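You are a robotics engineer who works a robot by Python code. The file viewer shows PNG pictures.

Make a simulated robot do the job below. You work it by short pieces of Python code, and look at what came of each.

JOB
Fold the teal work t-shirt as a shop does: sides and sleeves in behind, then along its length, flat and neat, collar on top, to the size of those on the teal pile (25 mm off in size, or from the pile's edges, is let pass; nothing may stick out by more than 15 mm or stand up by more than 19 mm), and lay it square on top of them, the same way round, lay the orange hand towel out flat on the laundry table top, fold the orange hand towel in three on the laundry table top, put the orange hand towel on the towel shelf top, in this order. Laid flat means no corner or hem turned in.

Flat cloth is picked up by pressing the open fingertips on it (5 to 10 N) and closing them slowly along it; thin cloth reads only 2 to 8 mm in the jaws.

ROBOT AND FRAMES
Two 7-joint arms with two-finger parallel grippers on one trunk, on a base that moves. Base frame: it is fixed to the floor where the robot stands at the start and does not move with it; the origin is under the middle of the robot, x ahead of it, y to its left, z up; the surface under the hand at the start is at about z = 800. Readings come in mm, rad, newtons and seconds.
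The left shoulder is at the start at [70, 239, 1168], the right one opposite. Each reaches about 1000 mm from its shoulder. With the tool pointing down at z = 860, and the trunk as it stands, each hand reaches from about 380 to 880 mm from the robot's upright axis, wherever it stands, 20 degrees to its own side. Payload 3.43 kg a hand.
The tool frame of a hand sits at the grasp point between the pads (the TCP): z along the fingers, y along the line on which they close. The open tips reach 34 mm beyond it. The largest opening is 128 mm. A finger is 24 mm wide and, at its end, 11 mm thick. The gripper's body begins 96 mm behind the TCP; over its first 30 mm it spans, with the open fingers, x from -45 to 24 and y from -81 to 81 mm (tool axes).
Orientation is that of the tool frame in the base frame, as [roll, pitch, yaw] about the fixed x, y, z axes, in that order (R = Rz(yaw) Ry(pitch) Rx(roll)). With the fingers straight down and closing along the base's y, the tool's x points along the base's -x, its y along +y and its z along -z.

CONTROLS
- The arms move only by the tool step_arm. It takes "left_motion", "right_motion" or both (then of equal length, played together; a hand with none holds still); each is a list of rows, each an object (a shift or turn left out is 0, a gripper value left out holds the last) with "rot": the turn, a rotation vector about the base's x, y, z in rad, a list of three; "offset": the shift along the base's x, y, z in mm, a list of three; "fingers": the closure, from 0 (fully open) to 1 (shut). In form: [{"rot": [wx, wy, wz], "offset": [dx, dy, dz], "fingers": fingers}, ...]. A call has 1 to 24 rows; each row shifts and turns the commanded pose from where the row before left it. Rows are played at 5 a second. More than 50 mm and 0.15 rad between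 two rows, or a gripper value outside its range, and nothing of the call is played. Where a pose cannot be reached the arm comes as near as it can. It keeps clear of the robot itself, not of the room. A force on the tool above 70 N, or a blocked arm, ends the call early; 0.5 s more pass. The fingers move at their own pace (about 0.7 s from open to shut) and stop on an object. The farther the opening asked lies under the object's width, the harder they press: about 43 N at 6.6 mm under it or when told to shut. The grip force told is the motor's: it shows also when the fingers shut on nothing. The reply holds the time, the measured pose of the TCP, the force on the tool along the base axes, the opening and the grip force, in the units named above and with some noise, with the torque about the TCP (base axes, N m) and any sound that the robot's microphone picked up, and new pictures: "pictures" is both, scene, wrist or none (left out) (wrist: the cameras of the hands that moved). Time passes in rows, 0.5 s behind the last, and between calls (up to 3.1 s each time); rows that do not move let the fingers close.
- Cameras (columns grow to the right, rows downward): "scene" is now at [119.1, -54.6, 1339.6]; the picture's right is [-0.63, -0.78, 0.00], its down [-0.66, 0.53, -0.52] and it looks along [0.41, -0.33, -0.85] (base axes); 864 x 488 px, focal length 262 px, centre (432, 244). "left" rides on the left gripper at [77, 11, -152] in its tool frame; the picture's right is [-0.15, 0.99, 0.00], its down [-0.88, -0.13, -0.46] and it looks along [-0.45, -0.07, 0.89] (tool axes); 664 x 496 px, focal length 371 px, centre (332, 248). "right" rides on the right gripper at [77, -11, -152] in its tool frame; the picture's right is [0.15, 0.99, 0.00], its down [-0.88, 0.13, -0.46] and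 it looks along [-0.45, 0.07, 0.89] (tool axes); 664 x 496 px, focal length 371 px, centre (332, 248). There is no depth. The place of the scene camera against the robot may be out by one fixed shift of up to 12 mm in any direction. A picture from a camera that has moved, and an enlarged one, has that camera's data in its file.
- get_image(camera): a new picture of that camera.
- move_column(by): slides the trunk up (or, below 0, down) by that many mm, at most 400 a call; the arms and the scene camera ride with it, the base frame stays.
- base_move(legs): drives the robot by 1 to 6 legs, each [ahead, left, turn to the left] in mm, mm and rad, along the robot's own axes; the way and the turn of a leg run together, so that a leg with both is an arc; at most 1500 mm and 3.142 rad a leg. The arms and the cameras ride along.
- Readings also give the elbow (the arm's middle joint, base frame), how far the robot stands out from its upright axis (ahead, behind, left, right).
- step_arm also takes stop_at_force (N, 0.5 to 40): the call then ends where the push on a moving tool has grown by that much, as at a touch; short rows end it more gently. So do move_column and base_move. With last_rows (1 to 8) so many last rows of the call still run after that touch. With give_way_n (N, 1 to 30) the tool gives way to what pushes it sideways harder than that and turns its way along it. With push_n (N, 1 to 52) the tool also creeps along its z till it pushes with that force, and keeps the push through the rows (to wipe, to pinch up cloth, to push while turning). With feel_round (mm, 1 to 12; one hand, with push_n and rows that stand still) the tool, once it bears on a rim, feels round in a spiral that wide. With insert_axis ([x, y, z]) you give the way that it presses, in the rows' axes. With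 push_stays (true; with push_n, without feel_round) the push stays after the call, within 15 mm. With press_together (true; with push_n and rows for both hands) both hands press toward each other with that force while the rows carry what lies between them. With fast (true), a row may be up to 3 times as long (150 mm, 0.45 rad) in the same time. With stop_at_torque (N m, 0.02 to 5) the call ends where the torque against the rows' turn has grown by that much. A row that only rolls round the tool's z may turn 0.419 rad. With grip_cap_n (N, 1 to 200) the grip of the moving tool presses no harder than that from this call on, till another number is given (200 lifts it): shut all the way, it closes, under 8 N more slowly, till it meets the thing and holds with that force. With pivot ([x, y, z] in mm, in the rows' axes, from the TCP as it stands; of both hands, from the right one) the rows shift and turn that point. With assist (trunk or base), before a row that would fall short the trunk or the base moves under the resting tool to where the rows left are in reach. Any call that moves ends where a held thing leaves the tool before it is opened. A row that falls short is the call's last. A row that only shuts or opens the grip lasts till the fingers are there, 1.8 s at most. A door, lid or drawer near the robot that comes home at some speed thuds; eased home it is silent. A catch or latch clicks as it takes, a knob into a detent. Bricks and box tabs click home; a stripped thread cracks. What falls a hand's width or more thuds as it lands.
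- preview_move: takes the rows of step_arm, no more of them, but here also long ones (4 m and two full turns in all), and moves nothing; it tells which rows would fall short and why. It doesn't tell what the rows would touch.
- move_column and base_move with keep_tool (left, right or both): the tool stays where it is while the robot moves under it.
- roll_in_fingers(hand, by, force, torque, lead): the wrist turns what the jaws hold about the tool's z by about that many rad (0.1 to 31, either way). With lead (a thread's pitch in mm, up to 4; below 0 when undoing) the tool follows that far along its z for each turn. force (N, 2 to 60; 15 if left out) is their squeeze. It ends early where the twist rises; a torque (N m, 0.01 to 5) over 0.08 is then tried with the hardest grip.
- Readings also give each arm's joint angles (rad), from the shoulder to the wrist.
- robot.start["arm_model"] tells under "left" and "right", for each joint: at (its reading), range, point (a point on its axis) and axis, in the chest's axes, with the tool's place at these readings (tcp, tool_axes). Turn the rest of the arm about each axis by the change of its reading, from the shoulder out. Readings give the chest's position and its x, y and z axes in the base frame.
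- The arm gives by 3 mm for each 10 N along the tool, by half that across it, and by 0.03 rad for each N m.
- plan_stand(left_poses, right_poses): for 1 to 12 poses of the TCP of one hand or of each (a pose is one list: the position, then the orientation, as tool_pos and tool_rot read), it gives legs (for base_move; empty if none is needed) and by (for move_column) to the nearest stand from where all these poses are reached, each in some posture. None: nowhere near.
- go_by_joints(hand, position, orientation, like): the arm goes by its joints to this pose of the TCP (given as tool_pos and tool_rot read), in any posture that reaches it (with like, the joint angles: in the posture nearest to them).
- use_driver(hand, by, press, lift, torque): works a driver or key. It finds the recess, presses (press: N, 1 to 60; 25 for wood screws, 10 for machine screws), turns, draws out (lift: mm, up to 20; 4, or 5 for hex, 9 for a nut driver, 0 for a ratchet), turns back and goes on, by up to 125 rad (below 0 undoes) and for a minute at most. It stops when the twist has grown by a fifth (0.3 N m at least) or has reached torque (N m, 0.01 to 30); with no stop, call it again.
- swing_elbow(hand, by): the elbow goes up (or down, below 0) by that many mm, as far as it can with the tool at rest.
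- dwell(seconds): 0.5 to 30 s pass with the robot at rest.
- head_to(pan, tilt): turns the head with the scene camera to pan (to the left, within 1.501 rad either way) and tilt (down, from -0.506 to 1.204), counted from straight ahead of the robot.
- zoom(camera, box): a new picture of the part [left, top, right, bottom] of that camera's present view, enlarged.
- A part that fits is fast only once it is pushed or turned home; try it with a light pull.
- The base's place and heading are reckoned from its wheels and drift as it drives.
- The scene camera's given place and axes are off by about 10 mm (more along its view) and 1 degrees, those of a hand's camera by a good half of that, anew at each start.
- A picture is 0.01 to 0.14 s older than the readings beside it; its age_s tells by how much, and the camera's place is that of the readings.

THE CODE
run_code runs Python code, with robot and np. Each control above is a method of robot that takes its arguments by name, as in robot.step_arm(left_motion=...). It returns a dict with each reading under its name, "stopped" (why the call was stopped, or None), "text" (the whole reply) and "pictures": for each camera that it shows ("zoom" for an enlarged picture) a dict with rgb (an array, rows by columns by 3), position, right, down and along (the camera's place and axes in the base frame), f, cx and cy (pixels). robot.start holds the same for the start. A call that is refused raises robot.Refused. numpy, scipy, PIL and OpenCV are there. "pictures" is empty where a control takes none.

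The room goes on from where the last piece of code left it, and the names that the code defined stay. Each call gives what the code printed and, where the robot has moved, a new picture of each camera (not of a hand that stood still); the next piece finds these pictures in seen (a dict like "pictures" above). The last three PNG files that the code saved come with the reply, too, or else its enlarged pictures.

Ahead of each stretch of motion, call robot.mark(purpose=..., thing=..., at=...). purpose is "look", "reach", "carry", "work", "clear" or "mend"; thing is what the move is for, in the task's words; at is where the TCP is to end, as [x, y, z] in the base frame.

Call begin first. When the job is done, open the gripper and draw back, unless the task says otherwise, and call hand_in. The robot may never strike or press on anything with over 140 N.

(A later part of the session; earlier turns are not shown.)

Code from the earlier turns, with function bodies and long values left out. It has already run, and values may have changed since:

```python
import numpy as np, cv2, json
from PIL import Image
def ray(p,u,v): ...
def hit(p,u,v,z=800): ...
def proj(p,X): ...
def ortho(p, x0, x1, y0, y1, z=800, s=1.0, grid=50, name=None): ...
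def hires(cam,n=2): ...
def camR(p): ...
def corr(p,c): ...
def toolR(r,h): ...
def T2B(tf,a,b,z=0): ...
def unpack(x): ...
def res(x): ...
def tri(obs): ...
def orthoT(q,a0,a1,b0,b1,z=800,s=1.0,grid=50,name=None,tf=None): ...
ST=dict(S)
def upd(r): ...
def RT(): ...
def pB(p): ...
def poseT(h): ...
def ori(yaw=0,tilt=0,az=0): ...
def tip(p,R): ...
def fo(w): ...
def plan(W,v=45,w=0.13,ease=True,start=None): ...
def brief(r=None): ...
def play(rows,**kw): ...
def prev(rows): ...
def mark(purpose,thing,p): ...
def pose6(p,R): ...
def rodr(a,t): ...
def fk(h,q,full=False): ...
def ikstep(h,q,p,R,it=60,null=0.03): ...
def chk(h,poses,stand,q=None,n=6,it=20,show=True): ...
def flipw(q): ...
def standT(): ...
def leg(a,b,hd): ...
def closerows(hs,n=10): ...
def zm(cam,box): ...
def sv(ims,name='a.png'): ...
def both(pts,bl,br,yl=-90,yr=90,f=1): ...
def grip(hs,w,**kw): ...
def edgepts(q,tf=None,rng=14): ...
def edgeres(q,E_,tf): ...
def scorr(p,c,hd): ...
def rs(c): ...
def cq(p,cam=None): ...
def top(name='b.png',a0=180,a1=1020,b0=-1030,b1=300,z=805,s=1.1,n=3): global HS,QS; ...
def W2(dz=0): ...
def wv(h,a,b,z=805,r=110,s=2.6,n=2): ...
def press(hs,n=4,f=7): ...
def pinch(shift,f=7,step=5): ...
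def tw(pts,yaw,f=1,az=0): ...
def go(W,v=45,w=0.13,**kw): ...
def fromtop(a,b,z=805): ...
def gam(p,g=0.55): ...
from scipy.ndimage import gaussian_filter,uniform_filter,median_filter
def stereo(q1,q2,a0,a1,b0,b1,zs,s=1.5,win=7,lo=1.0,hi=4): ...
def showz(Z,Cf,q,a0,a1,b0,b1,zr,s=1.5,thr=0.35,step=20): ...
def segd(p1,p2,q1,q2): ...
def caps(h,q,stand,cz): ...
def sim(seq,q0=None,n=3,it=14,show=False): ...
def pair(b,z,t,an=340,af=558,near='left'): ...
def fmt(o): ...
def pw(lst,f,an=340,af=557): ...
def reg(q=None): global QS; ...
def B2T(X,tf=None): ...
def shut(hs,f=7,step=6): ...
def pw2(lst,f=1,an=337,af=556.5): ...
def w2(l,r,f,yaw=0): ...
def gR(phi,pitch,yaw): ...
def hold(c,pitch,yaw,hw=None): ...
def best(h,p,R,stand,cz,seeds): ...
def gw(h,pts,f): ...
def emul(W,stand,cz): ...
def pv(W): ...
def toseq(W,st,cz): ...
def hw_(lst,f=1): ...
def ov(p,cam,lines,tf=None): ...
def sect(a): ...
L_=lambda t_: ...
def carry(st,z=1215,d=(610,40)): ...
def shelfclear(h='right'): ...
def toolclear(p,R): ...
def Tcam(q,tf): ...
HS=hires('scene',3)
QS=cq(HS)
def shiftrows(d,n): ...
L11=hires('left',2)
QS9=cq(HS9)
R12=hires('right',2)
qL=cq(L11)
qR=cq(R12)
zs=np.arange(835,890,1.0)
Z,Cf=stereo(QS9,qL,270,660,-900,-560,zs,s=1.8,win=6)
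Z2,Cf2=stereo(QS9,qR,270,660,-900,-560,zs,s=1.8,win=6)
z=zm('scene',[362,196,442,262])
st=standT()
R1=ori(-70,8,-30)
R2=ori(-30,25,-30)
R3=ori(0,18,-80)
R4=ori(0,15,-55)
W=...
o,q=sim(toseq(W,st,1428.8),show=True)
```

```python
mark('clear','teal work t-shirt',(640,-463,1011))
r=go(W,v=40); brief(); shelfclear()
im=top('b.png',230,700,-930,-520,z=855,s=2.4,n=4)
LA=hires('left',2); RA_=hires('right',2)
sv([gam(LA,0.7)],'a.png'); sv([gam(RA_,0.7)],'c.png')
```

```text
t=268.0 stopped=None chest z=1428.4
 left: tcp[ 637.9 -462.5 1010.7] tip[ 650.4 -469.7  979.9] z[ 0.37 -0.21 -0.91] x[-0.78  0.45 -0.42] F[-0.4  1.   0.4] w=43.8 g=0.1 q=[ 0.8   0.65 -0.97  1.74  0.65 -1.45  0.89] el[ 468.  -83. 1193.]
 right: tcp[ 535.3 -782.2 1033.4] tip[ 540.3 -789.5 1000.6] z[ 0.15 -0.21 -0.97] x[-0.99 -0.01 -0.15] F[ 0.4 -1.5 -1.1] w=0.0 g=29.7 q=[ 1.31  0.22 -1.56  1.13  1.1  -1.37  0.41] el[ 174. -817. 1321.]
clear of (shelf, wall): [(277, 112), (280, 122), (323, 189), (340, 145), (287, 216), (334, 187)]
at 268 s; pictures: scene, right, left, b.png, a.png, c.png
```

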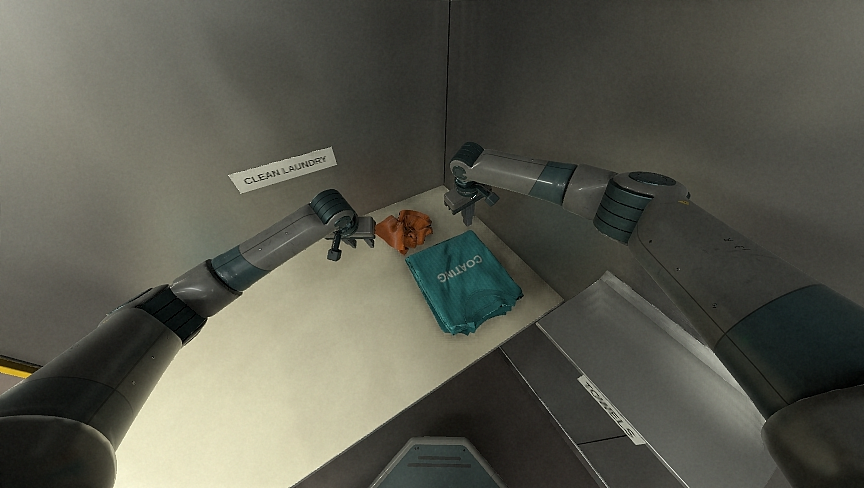

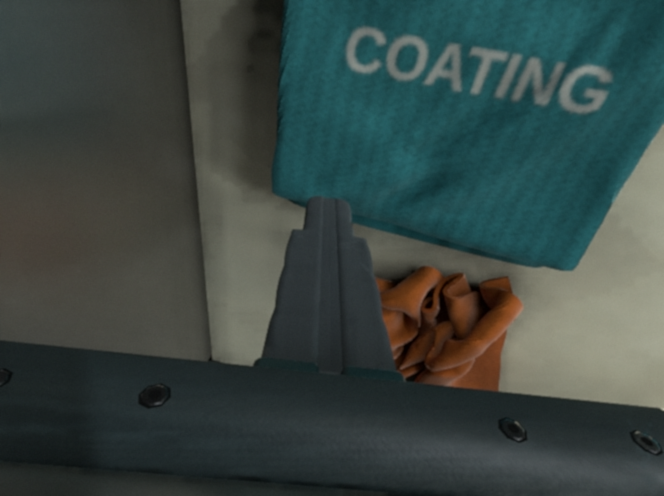

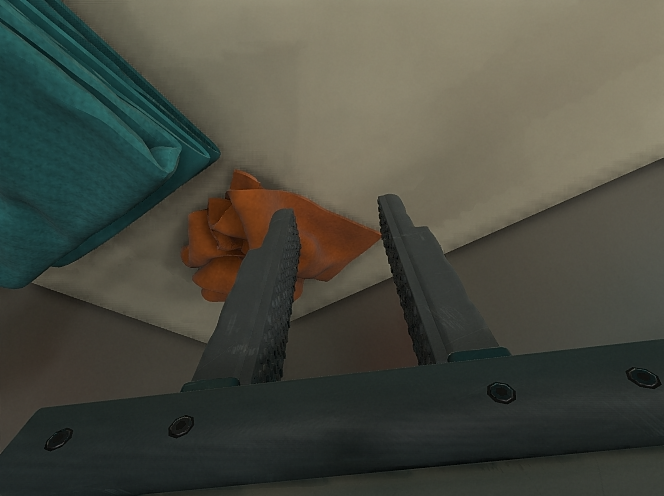

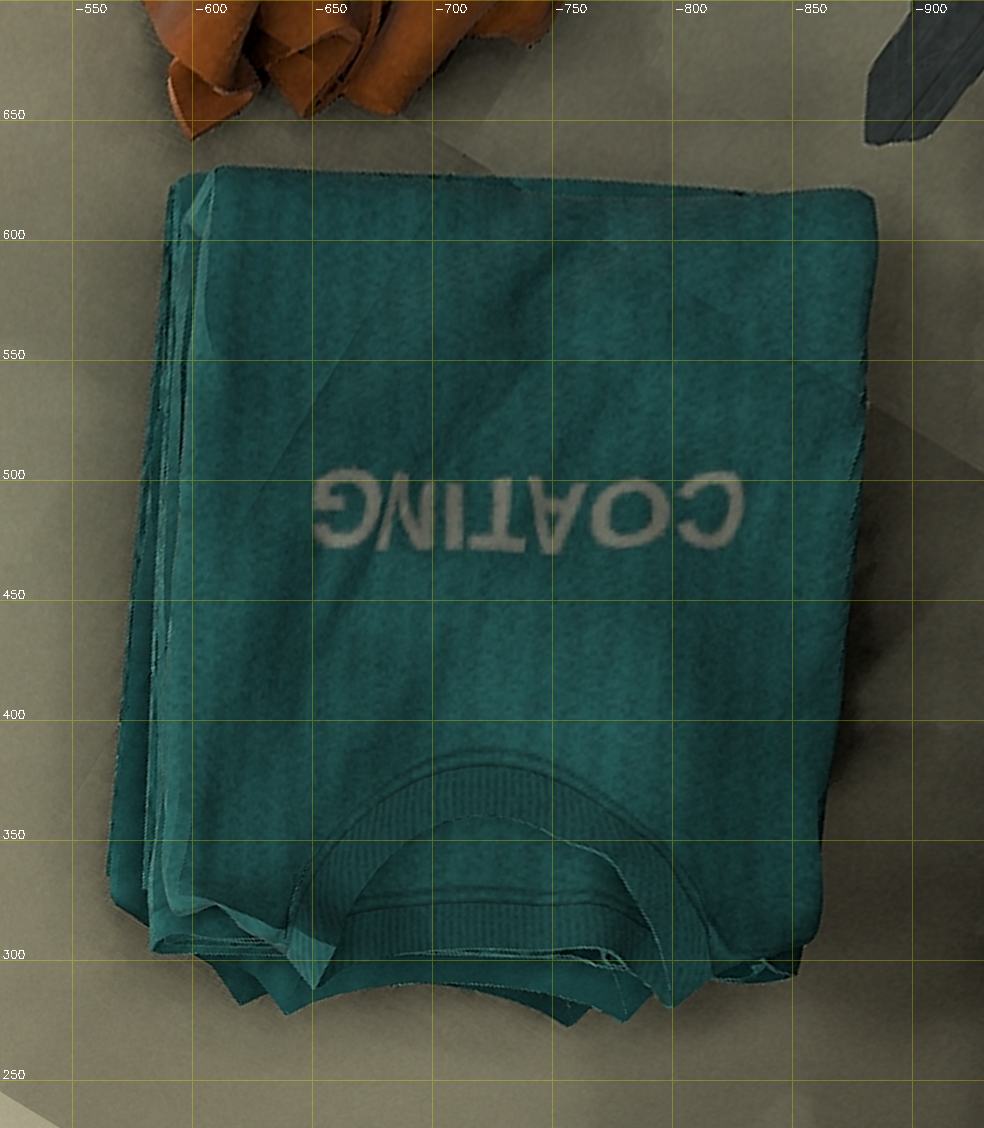

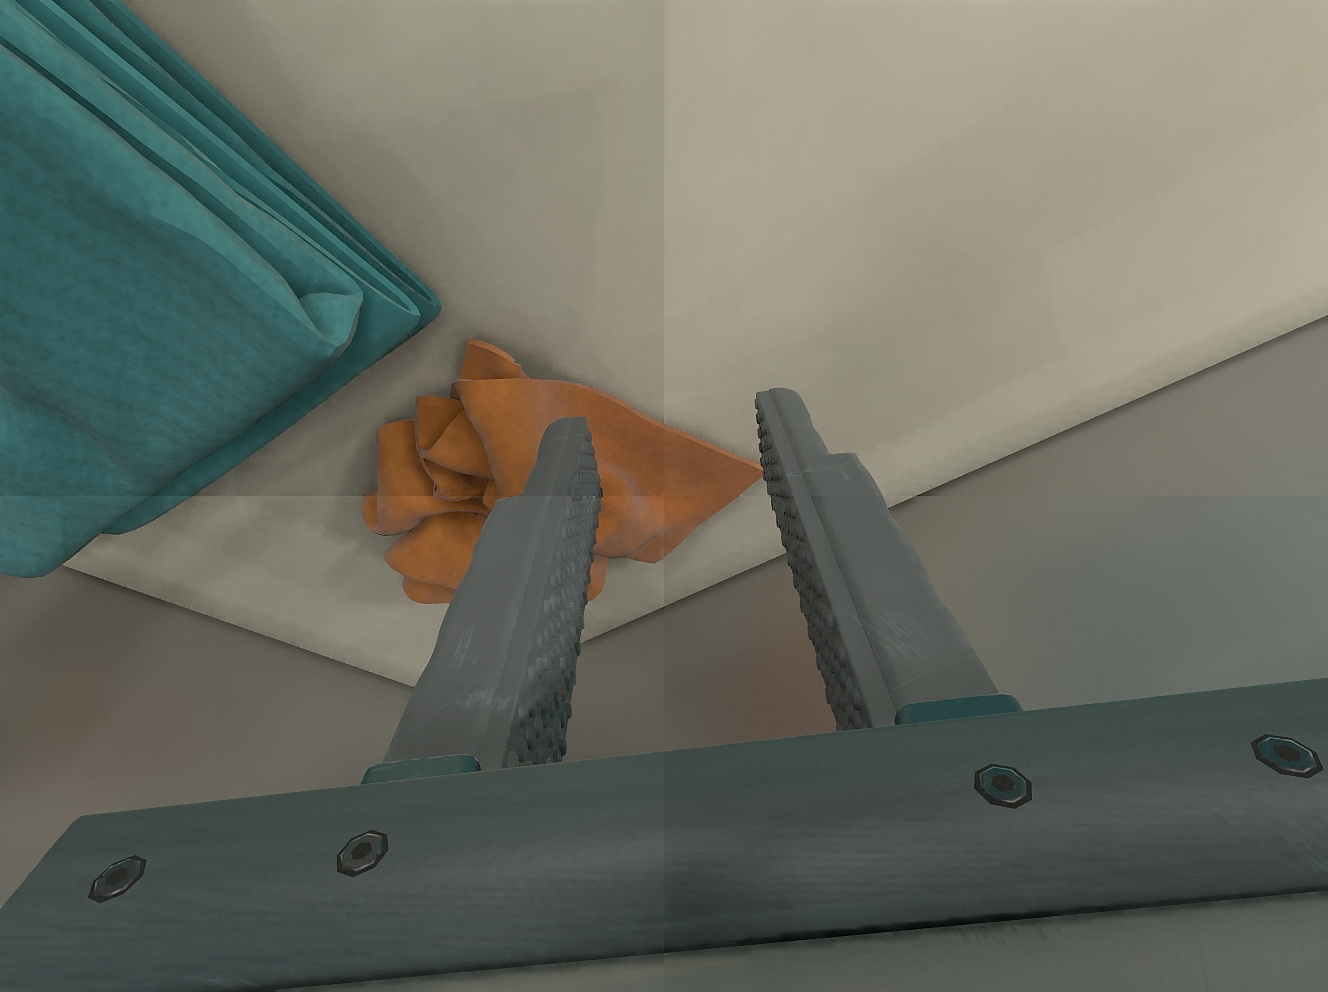

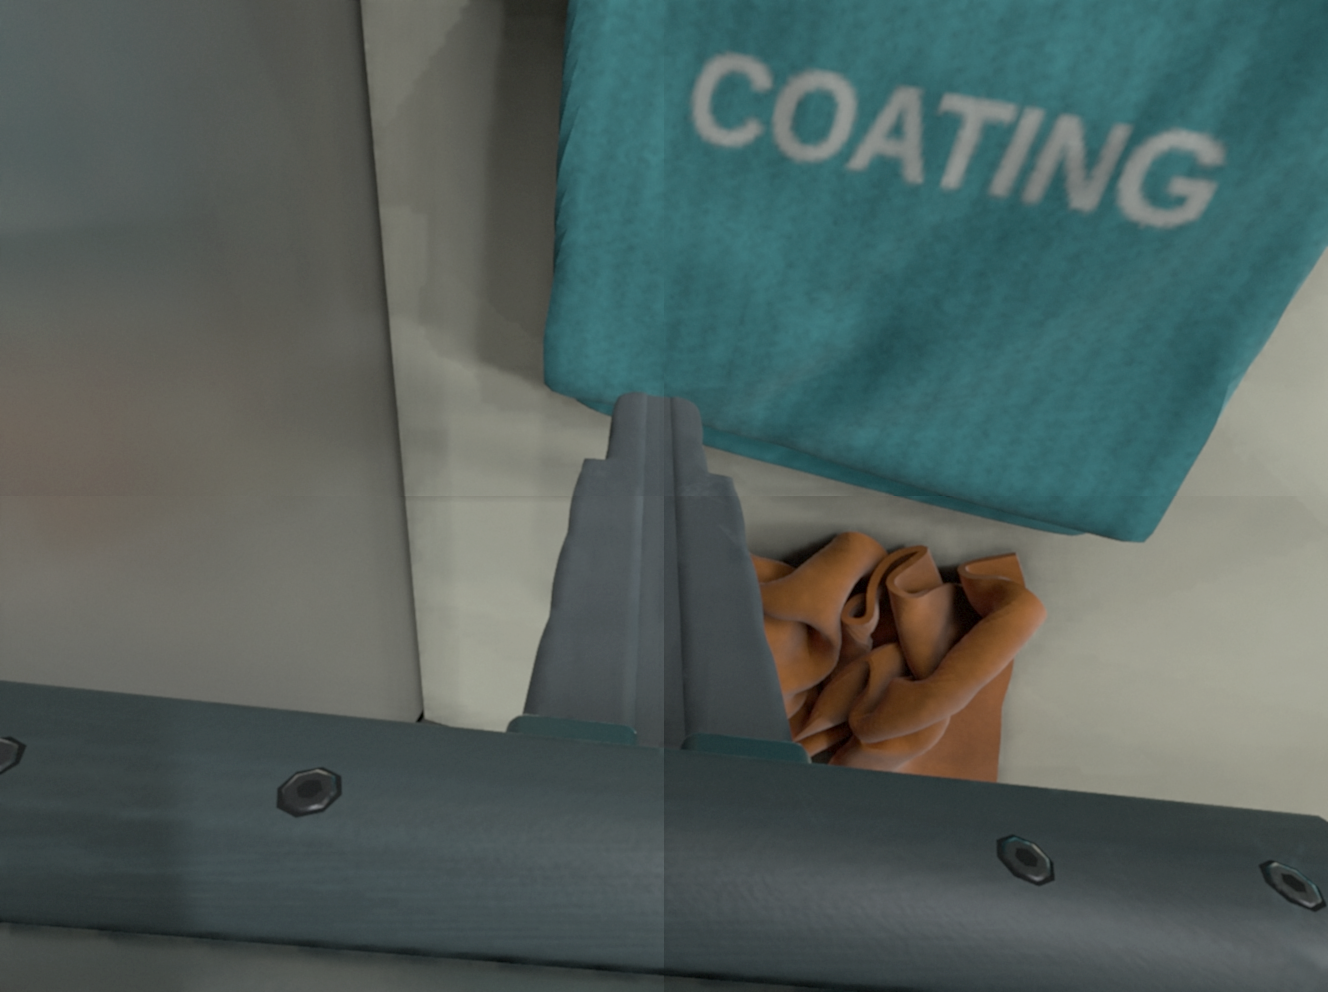

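```python
qL=cq(LA); qR=cq(RA_); QSa=QS; HSa=HS
zs=np.arange(835,900,1.0)
A0,A1,B0,B1=400,670,-900,-570
Z,Cf=stereo(QS,qR,A0,A1,B0,B1,zs,s=2,win=7,lo=0.8,hi=4)
Image.fromarray(showz(Z,Cf,qR,A0,A1,B0,B1,(845,890),s=2,thr=0.25)).save('a.png')
Z2,Cf2=stereo(qL,qR,A0,A1,B0,B1,zs,s=2,win=7,lo=0.8,hi=4)
Image.fromarray(showz(Z2,Cf2,qL,A0,A1,B0,B1,(845,890),s=2,thr=0.25)).save('b.png')
Z3,Cf3=stereo(QS,qL,A0,A1,B0,B1,zs,s=2,win=7,lo=0.8,hi=4)
Image.fromarray(showz(Z3,Cf3,QS,A0,A1,B0,B1,(845,890),s=2,thr=0.25)).save('c.png')
```

```text
at 268 s; pictures: a.png, b.png, c.png
```

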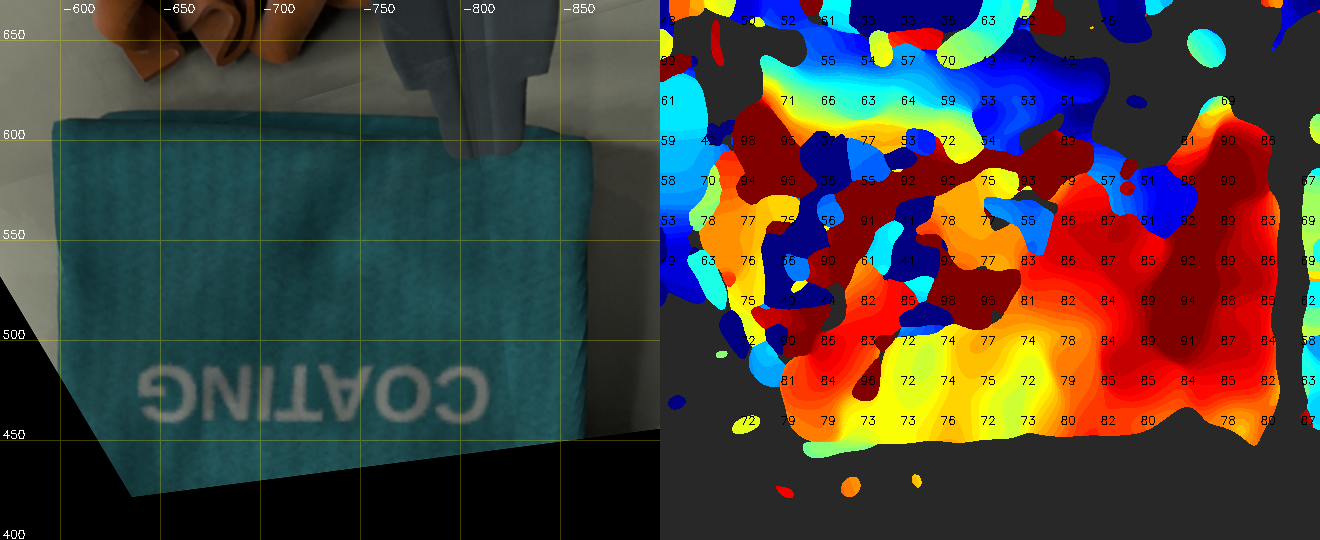

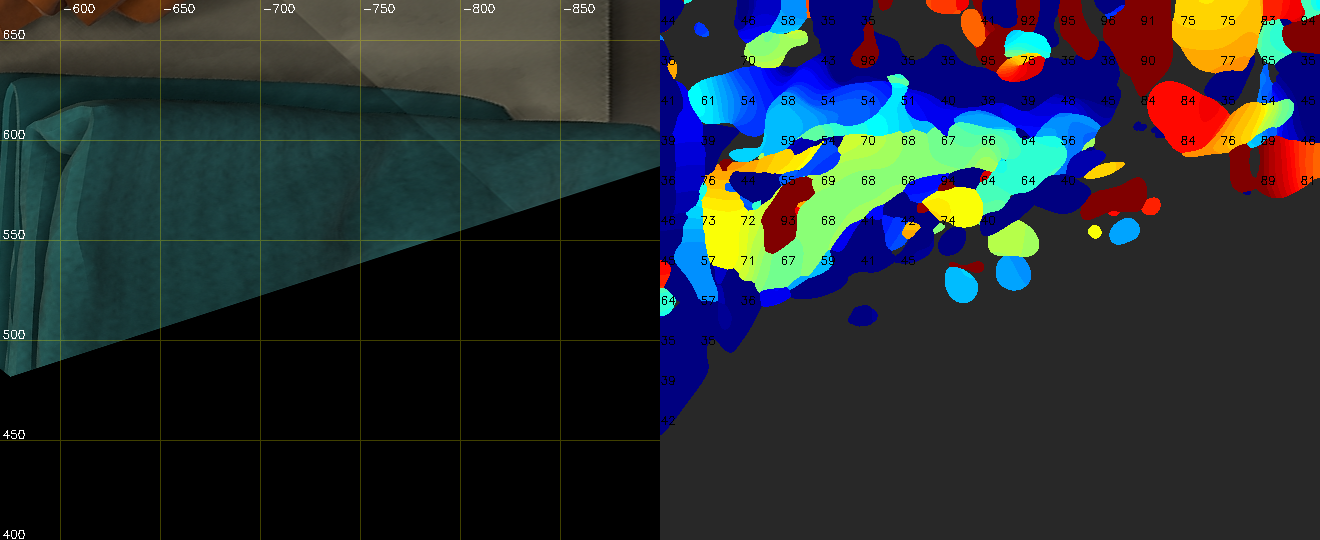

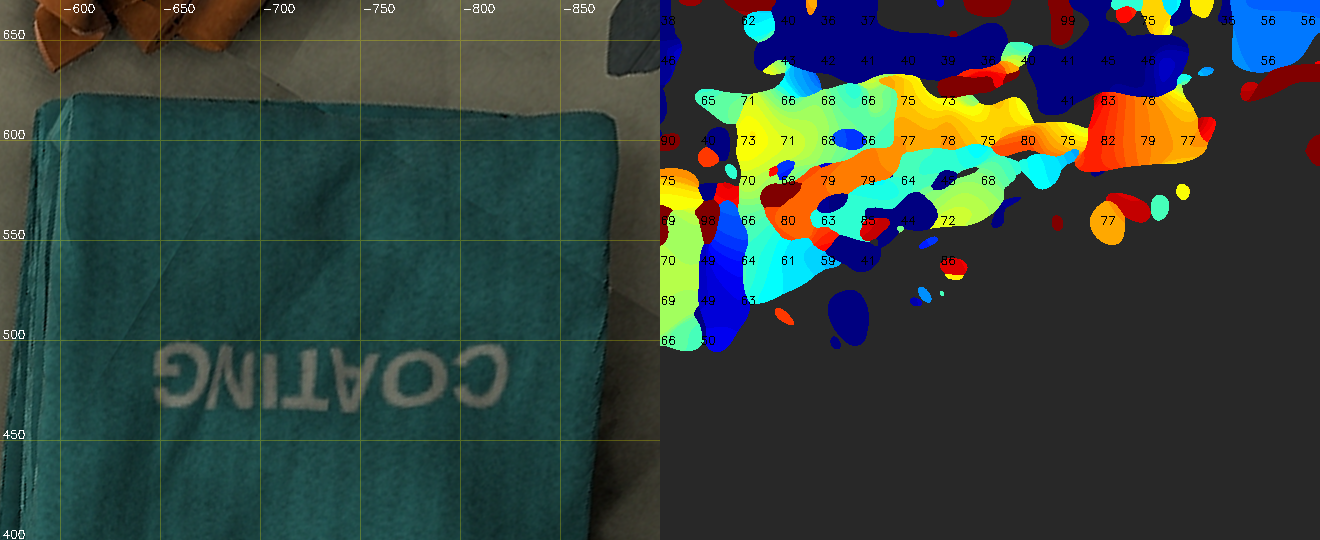

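```python
def zq(box): 
    z=zm('scene',box); return cq(z,'scene')
def tilebox(pts,q):
    pass
S1=[zq([398,222,530,342])]
S1b=[zq([398,222,480,292]),zq([450,222,530,292]),zq([410,270,530,342])]
mark('reach','orange hand towel',(640,-463,1011))
r=upd(robot.move_column(by=-175,keep_tool='both')); print(r['stopped']); brief(); shelfclear()
im=top('b.png',230,700,-930,-520,z=862,s=2.4,n=4)
print(QS['position'],QSa['position'])
```

```text
None
t=271.2 stopped=None chest z=1254.3
 left: tcp[ 638.  -462.8 1012.2] tip[ 650.6 -470.1  981.4] z[ 0.37 -0.21 -0.9 ] x[-0.78  0.45 -0.43] F[0.1 0.8 0.4] w=43.8 g=0.0 q=[ 1.04  0.66 -0.87  1.87  0.87 -1.76  0.91] el[ 510. -102. 1095.]
 right: tcp[ 536.  -782.  1033.7] tip[ 541.  -789.3 1000.9] z[ 0.15 -0.21 -0.97] x[-0.99 -0.01 -0.15] F[ 0.3 -1.2 -1.2] w=0.0 g=29.4 q=[ 1.54  0.26 -1.48  1.24  1.26 -1.58  0.41] el[ 175. -836. 1245.]
clear of (shelf, wall): [(201, 94), (211, 104), (324, 190), (340, 146), (286, 217), (334, 188)]
[ 129.052 -370.838 1426.043] [ 129.555 -371.037 1600.247]
at 271 s; pictures: scene, b.png
```

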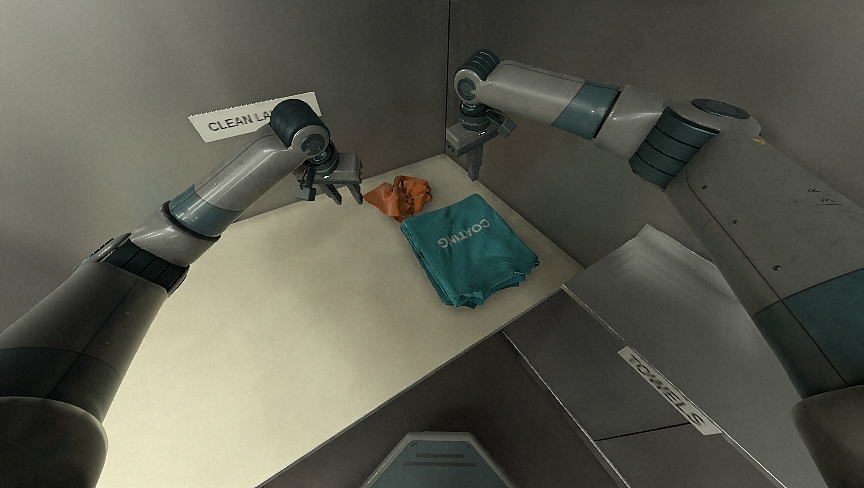

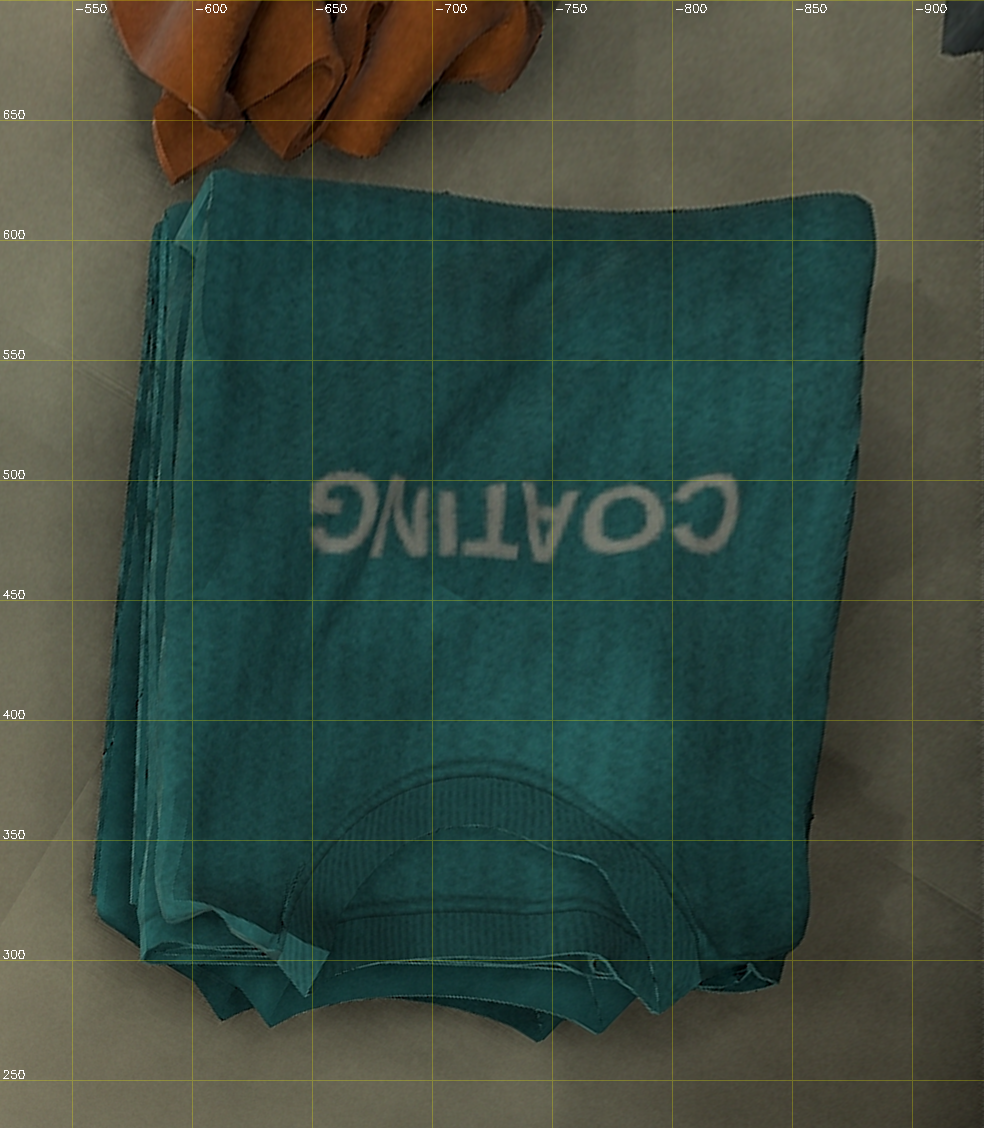

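```python
S2=[zq([395,188,545,312])]
zs=np.arange(825,900,0.5)
A0,A1,B0,B1=260,660,-900,-550
Z,Cf=stereo(S1[0],S2[0],A0,A1,B0,B1,zs,s=2,win=7,lo=0.8,hi=4)
Image.fromarray(showz(Z,Cf,S2[0],A0,A1,B0,B1,(840,885),s=2,thr=0.25)).save('a.png')
Zb,Cfb=stereo(QSa,QS,A0,A1,B0,B1,zs,s=2,win=7,lo=0.8,hi=4)
Image.fromarray(showz(Zb,Cfb,QS,A0,A1,B0,B1,(840,885),s=2,thr=0.25)).save('b.png')
m=np.zeros_like(Z,bool); m[(660-610)*2:(660-320)*2,(600-550)*2:(855-550)*2]=True
for z_,c_ in((Z,Cf),(Zb,Cfb)): print(np.percentile(z_[m&(c_>0.4)],[1,5,25,50,75,95,99]),(m&(c_>0.4)).sum()/m.sum())
```

```text
[845.5 848.  856.  866.  871.5 877.5 880. ] 0.9696112237998648
[844.5 848.  856.  866.  871.5 878.  880.5] 0.9729851250845165
at 271 s; pictures: a.png, b.png
```

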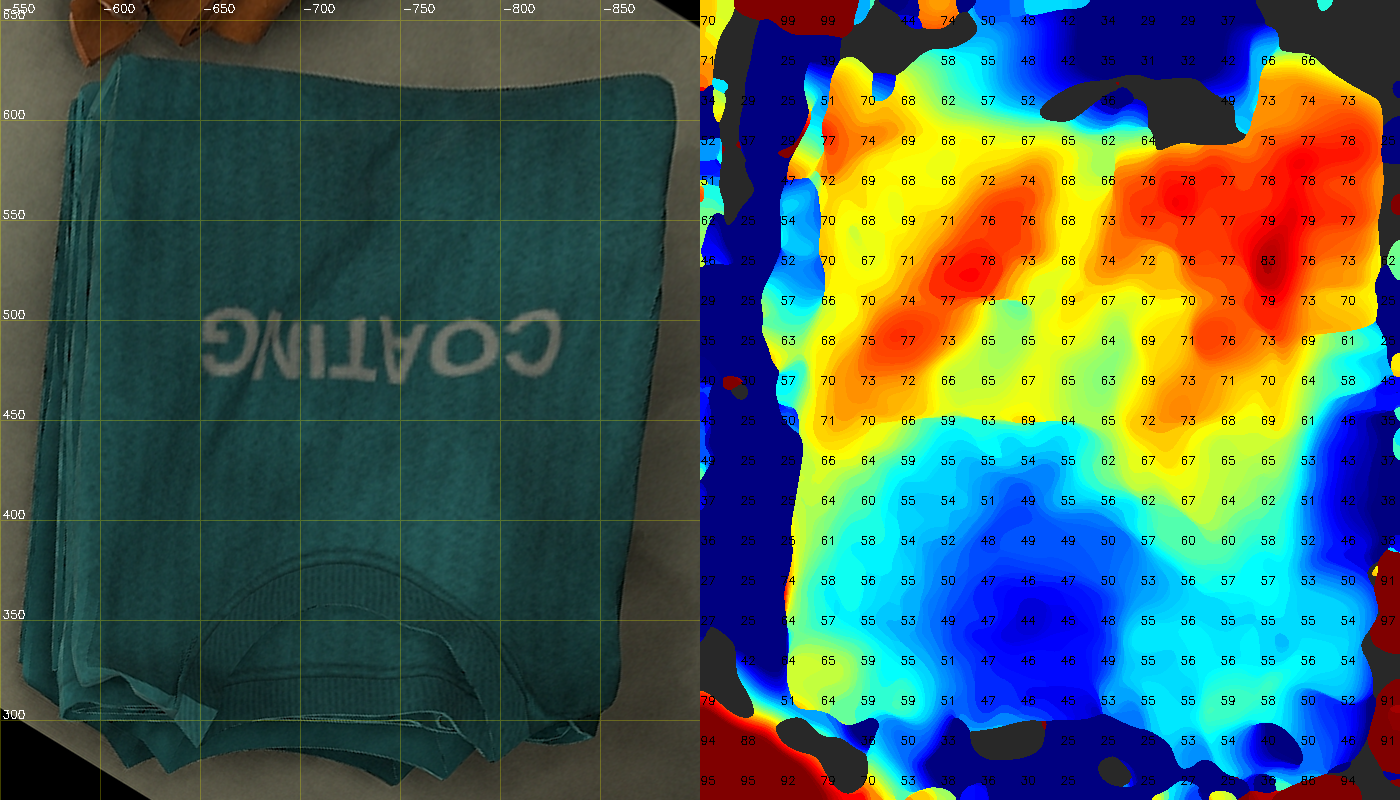

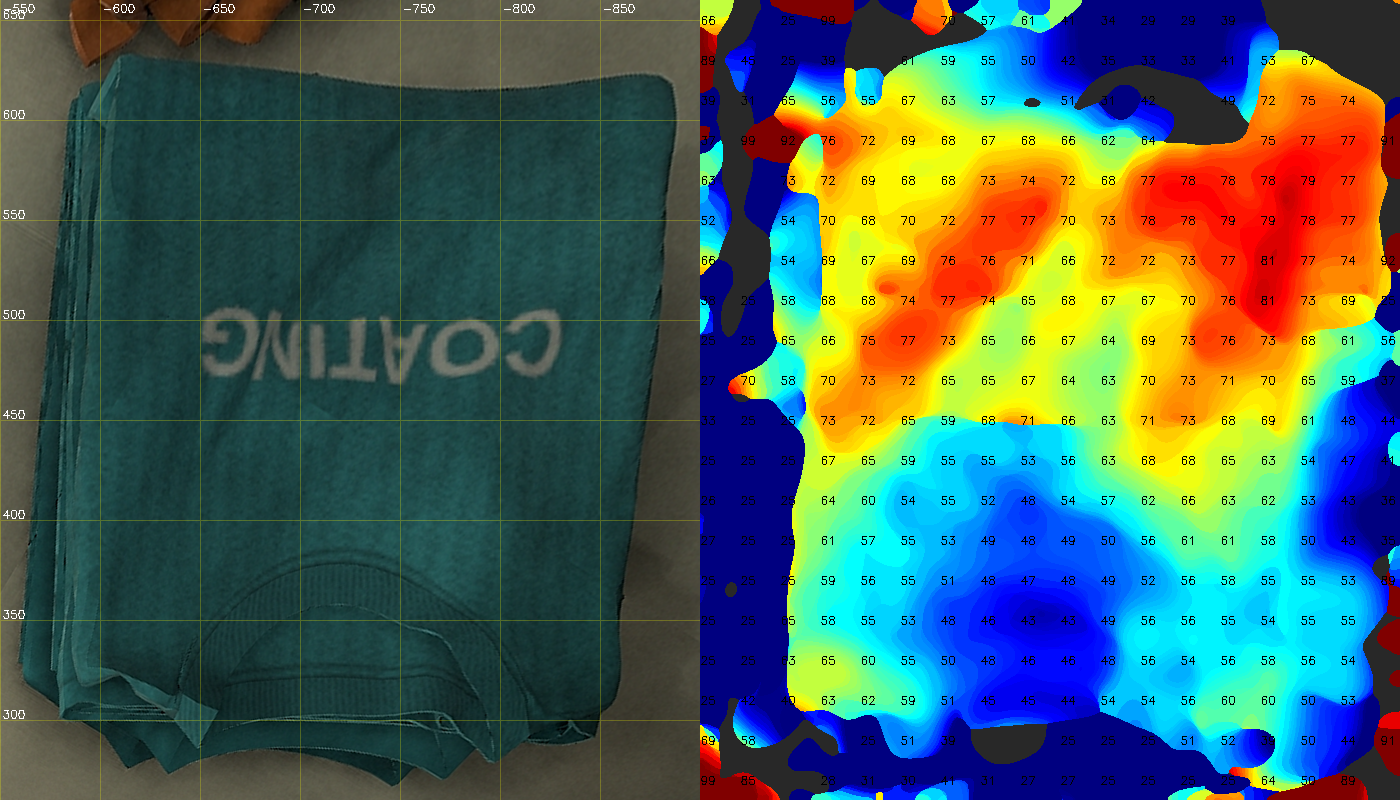

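```python
st=standT(); cz=ST['chest position'][2]; pl,Rl=poseT('left')
for R_ in (ori(0,10,0),ori(-30,12,-30),ori(-30,20,-30)):
    Wp={'left':[(pl,Rl,None)]*2,'right':[(tip((548,-822,900),R_),R_,fo(30)),(tip((552,-824,850),R_),R_,fo(30))]}
    sim(toseq(Wp,st,cz),show=True); print(pv({'right':Wp['right']}))
```

```text
[ -73.43 -303.14   -0.56] 1254.3 (0, np.float64(0.56), 'l6', 217) elbows [ 537.  -75. 1205.] [ 164. -836. 1185.] [ 1.4  0.8 -1.4  1.8  1.1 -1.4  1.1] [ 1.4  0.3 -1.5  1.   1.4 -1.4  0.1]
[ -73.43 -303.14   -0.56] 1254.3 (0, np.float64(0.62), 'l6', 234) elbows [ 539.  -75. 1226.] [ 169. -821. 1152.] [ 1.5  0.8 -1.5  1.8  1.1 -1.4  1.1] [ 1.3  0.2 -1.4  0.9  1.3 -1.3  0.1]
every row is in reach
[ -73.43 -303.14   -0.56] 1254.3 (0, np.float64(0.56), 'l6', 211) elbows [ 537.  -75. 1205.] [ 165. -836. 1186.] [ 1.4  0.8 -1.4  1.8  1.1 -1.4  1.1] [ 1.4  0.3 -1.5  1.1  1.3 -1.4  0.8]
[ -73.43 -303.14   -0.56] 1254.3 (0, np.float64(0.62), 'l6', 225) elbows [ 539.  -75. 1226.] [ 169. -822. 1153.] [ 1.5  0.8 -1.5  1.8  1.1 -1.4  1.1] [ 1.3  0.2 -1.5  1.   1.2 -1.3  0.7]
every row is in reach
[ -73.43 -303.14   -0.56] 1254.3 (0, np.float64(0.56), 'l6', 204) elbows [ 537.  -75. 1205.] [ 140. -856. 1174.] [ 1.4  0.8 -1.4  1.8  1.1 -1.4  1.1] [ 1.4  0.4 -1.5  1.3  1.1 -1.3  0.9]
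[ -73.43 -303.14   -0.56] 1254.3 (0, np.float64(0.62), 'l6', 218) elbows [ 539.  -75. 1226.] [ 142. -843. 1138.] [ 1.5  0.8 -1.5  1.8  1.1 -1.4  1.1] [ 1.3  0.3 -1.4  1.2  1.  -1.3  0.9]
every row is in reach
at 271 s; pictures: scene
```

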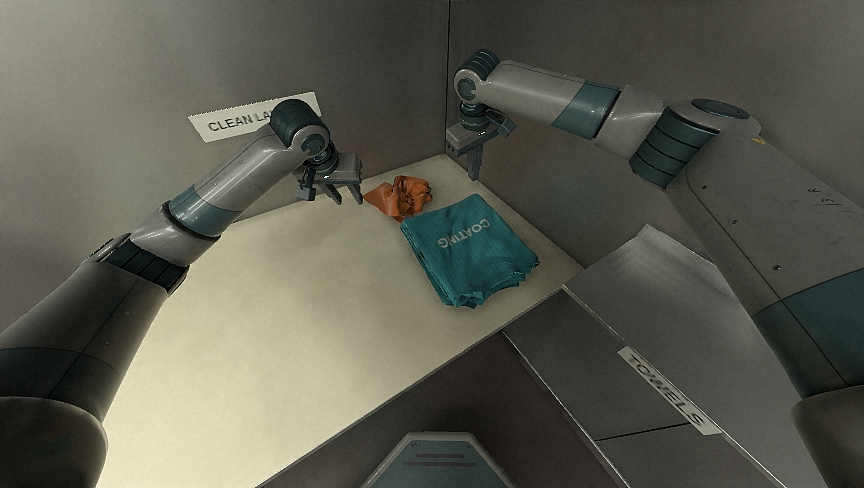

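```python
Rp=ori(0,8,0)
mark('work','teal work t-shirt',(551,-825,886))
r=go({'right':[(tip((555,-824,905),Rp),Rp,fo(30)),(tip((556,-825,872),Rp),Rp,fo(30))]},v=35)
r=play({'right':[dict(offset=[0,0,-4])]*7},stop_at_force=6); brief()
Rd=hires('right',2)
r=go({'right':[(tip((556,-825,895),Rp),Rp,None),(tip((550,-800,965),Rp),Rp,None)]},v=30); brief()
S3=[zq([395,188,545,312])]
Re=hires('right',2)
i1=orthoT(S2[0],440,660,-900,-560,z=866,s=3,grid=20); i2=orthoT(S3[0],440,660,-900,-560,z=866,s=3,grid=20)
Image.fromarray(gam({'rgb':np.vstack([i1,i2])},0.7)).save('a.png')
sv([gam(Rd,0.7)[:760,300:1100],gam(Re,0.7)[:760,300:1100]],'b.png')
```

```text
STOP time: 275.2
left_tool_pos: [694.5, -360.7, 1011.5]
left_tool_rot: [3.14, 0.438, 2.777]
left_contact_force: [-0.2, 0.8, 0.0]
left_ft_torque: [-0.15, -0.01, -0.05]
left_gripper_width: 43.8
left_grip_force: 0.1
left_joint angles: [1.044, 0.658, -0.874, 1.873, 0.867, -1.756, 0.909]
left_elbow: [510.0, -25.0, 1095.0]
right_tool_pos: [667.7, -732.9, 884.4]
right_tool_rot: [3.138, 0.14, -2.981]
right_contact_force: [-0.5, 1.2, 1.5]
right_ft_torque: [-0.08, 0.06, 0.01]
right_gripper_width: 29.0
right_grip_force: 0.0
right_joint angles: [1.332, 0.218, -1.428, 0.855, 1.326, -1.342, 0.073]
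right_elbow: [298.0, -784.0, 1158.0]
right joints allow a turn about the tool's z of: [2.967, -2.967]
trunk travel left (down, up): [-735.0, 205.0]
robot x, y, heading: [-33.4, -317.9, -0.398]
stands out: [850.0, 300.0, 570.0, 380.0]
chest position: [-27.2, -321.2, 1254.6]
chest axes: [[0.9222, -0.3866, -0.0045], [0.3866, 0.9223, -0.0008], [0.0045, -0.001, 1.0]]
head pan, tilt: [0.0, 0.85]
stops so far: 1
stopped in row 7 (right hand): the force on the tool changed by as much as was asked; the commanded pose now lies on the row's line, as far along as the tool got
t=275.2 stopped=stopped in row 7 (right hand): the force on the tool changed by as much as was asked; the commanded pose now lies on the row's line, as far along as the tool got chest z=1254.6
 left: tcp[ 638.  -463.  1011.5] tip[ 650.5 -470.2  980.7] z[ 0.37 -0.21 -0.91] x[-0.78  0.46 -0.42] F[-0.1  0.8  0. ] w=43.8 g=0.1 q=[ 1.04  0.66 -0.87  1.87  0.87 -1.76  0.91] el[ 510. -102. 1095.]
 right: tcp[ 551.4 -826.   884.4] tip[ 556.1 -825.9  850.7] z[ 0.14  0.   -0.99] x[-0.99  0.   -0.14] F[-0.3  1.3  1.5] w=29.0 g=0.0 q=[ 1.33  0.22 -1.43  0.86  1.33 -1.34  0.07] el[ 178. -817. 1158.]
t=277.1 stopped=None chest z=1254.6
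 left: tcp[ 638.1 -463.1 1011.6] tip[ 650.5 -470.4  980.8] z[ 0.37 -0.21 -0.91] x[-0.78  0.46 -0.42] F[-0.2  0.4  0.2] w=43.8 g=0.1 q=[ 1.04  0.66 -0.87  1.87  0.87 -1.76  0.91] el[ 510. -102. 1095.]
 right: tcp[ 544.6 -799.5  997. ] tip[ 549.3 -799.5  963.3] z[ 0.14 -0.   -0.99] x[-0.99  0.   -0.14] F[ 0.2 -0.6 -1.1] w=29.0 g=0.1 q=[ 1.46  0.27 -1.4   1.06  1.38 -1.5   0.22] el[ 171. -839. 1215.]
at 277 s; pictures: scene, right, a.png, b.png
```

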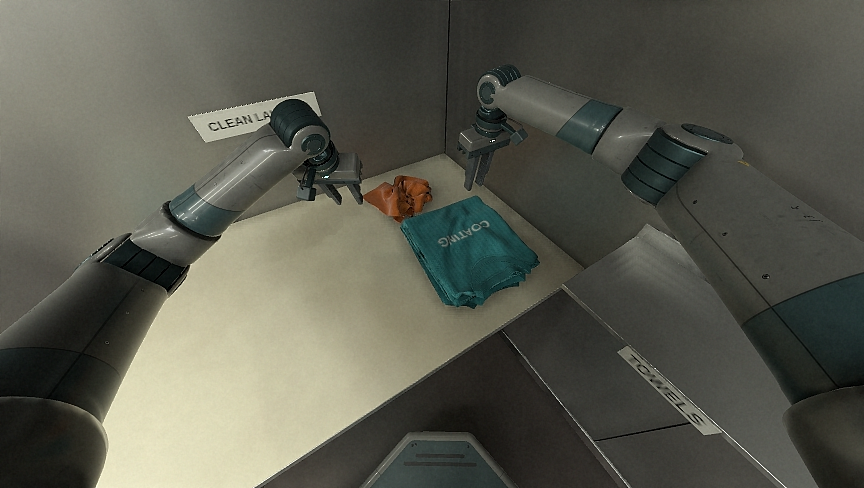

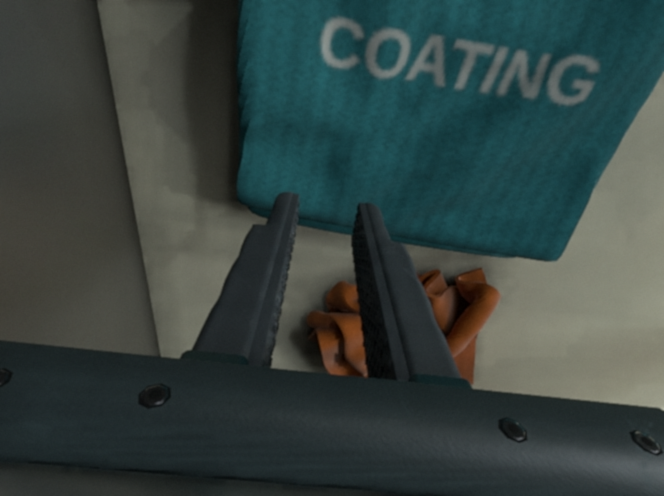

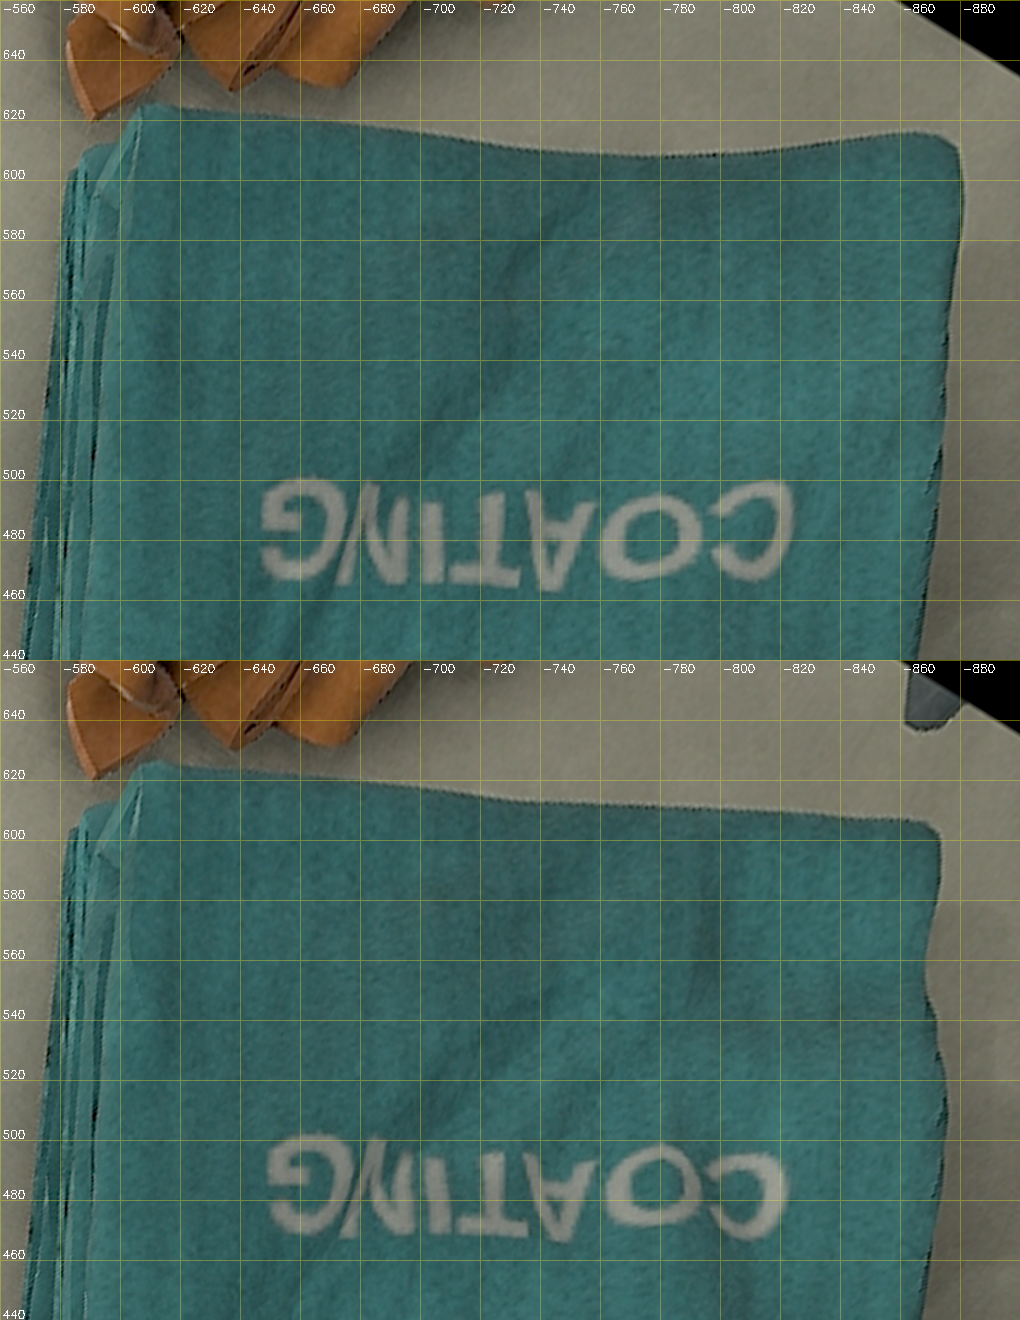

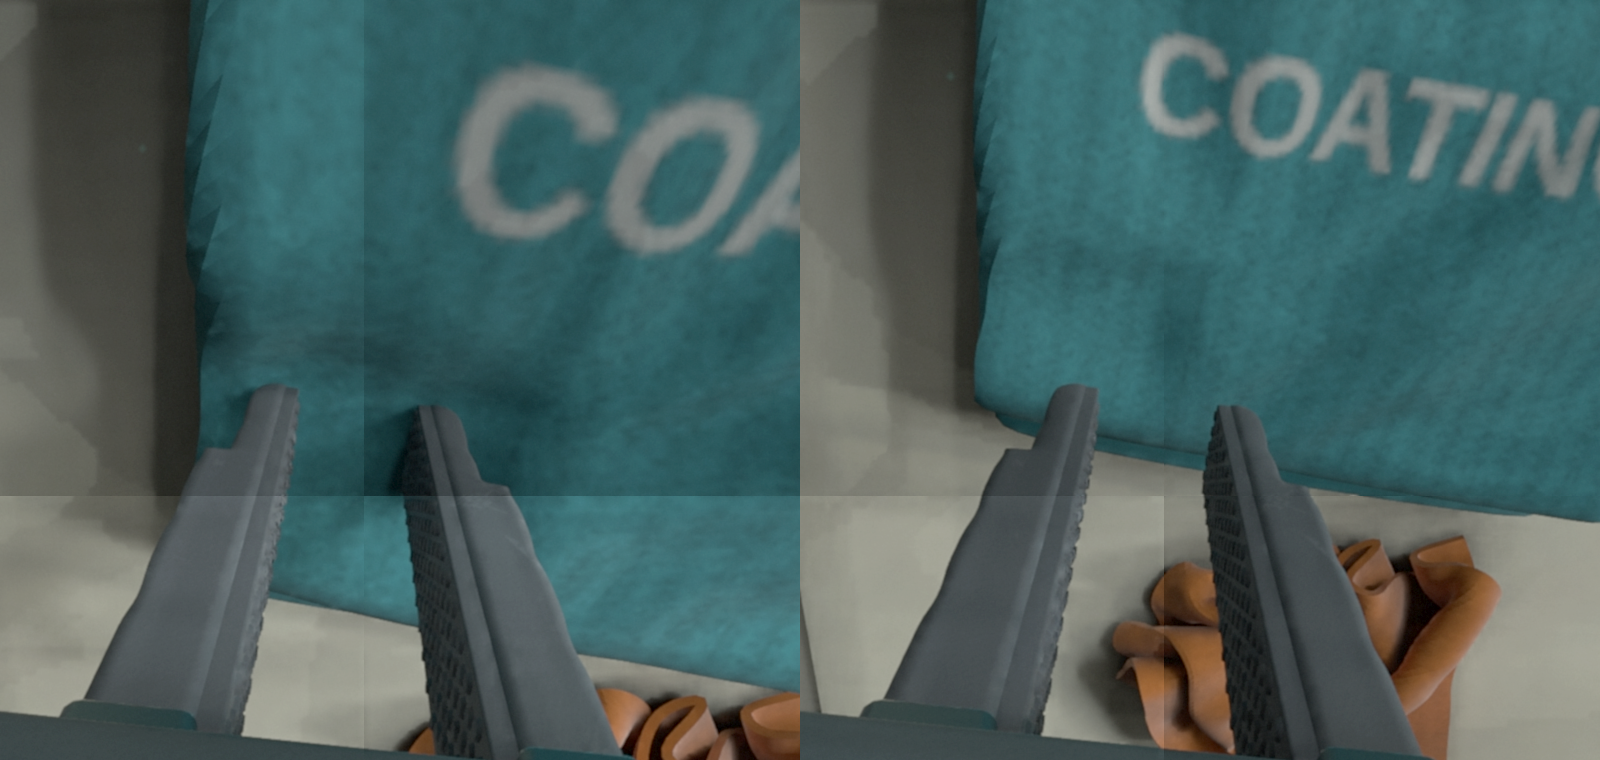

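```python
def dzmap(qa,qb,Zref,A0,A1,B0,B1,s=2):
    """height change from the texture's shift along the view ray (same camera place)"""
    def g(q):
        im=np.log(orthoT(q,A0,A1,B0,B1,z=866,s=s,grid=0).astype(np.float32)[...,1]+8); d=gaussian_filter(im,0.8*s)-gaussian_filter(im,5*s)
        return np.clip(128+d*900,0,255).astype(np.uint8)
    dis=cv2.DISOpticalFlow_create(cv2.DISOPTICAL_FLOW_PRESET_MEDIUM); dis.setFinestScale(0); dis.setPatchSize(24); dis.setPatchStride(4)
    F=dis.calc(g(qa),g(qb),None)/s
    c=B2T(qa['position']); aa=A1-(np.arange(F.shape[0])[:,None]+.5)/s; bb=B1-(np.arange(F.shape[1])[None,:]+.5)/s
    ka=(aa-c[0])/(c[2]-866)+0*bb; kb=(bb-c[1])/(c[2]-866)+0*aa
    da=-F[...,1]; db=-F[...,0]
    return (da*ka+db*kb)/(ka**2+kb**2),(da*kb-db*ka)/np.hypot(ka,kb)
dz,dp=dzmap(S2[0],S3[0],Z,A0,A1,B0,B1)
Zn=Z+dz
Image.fromarray(np.hstack([showz(Zn,Cf,S3[0],A0,A1,B0,B1,(840,885),s=2,thr=0.25)[:,700:],showz(800+dz,Cf,S3[0],A0,A1,B0,B1,(785,815),s=2,thr=0.25)[:,700:]])).save('a.png')
print(np.percentile(Zn[m&(Cf>0.4)],[1,5,25,50,75,95,99]), np.percentile(dp[m],[5,50,95]))
```

```text
[848.655 853.026 860.603 868.157 872.306 878.405 880.802] [-1.725  0.039  2.182]
at 277 s; pictures: a.png
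```

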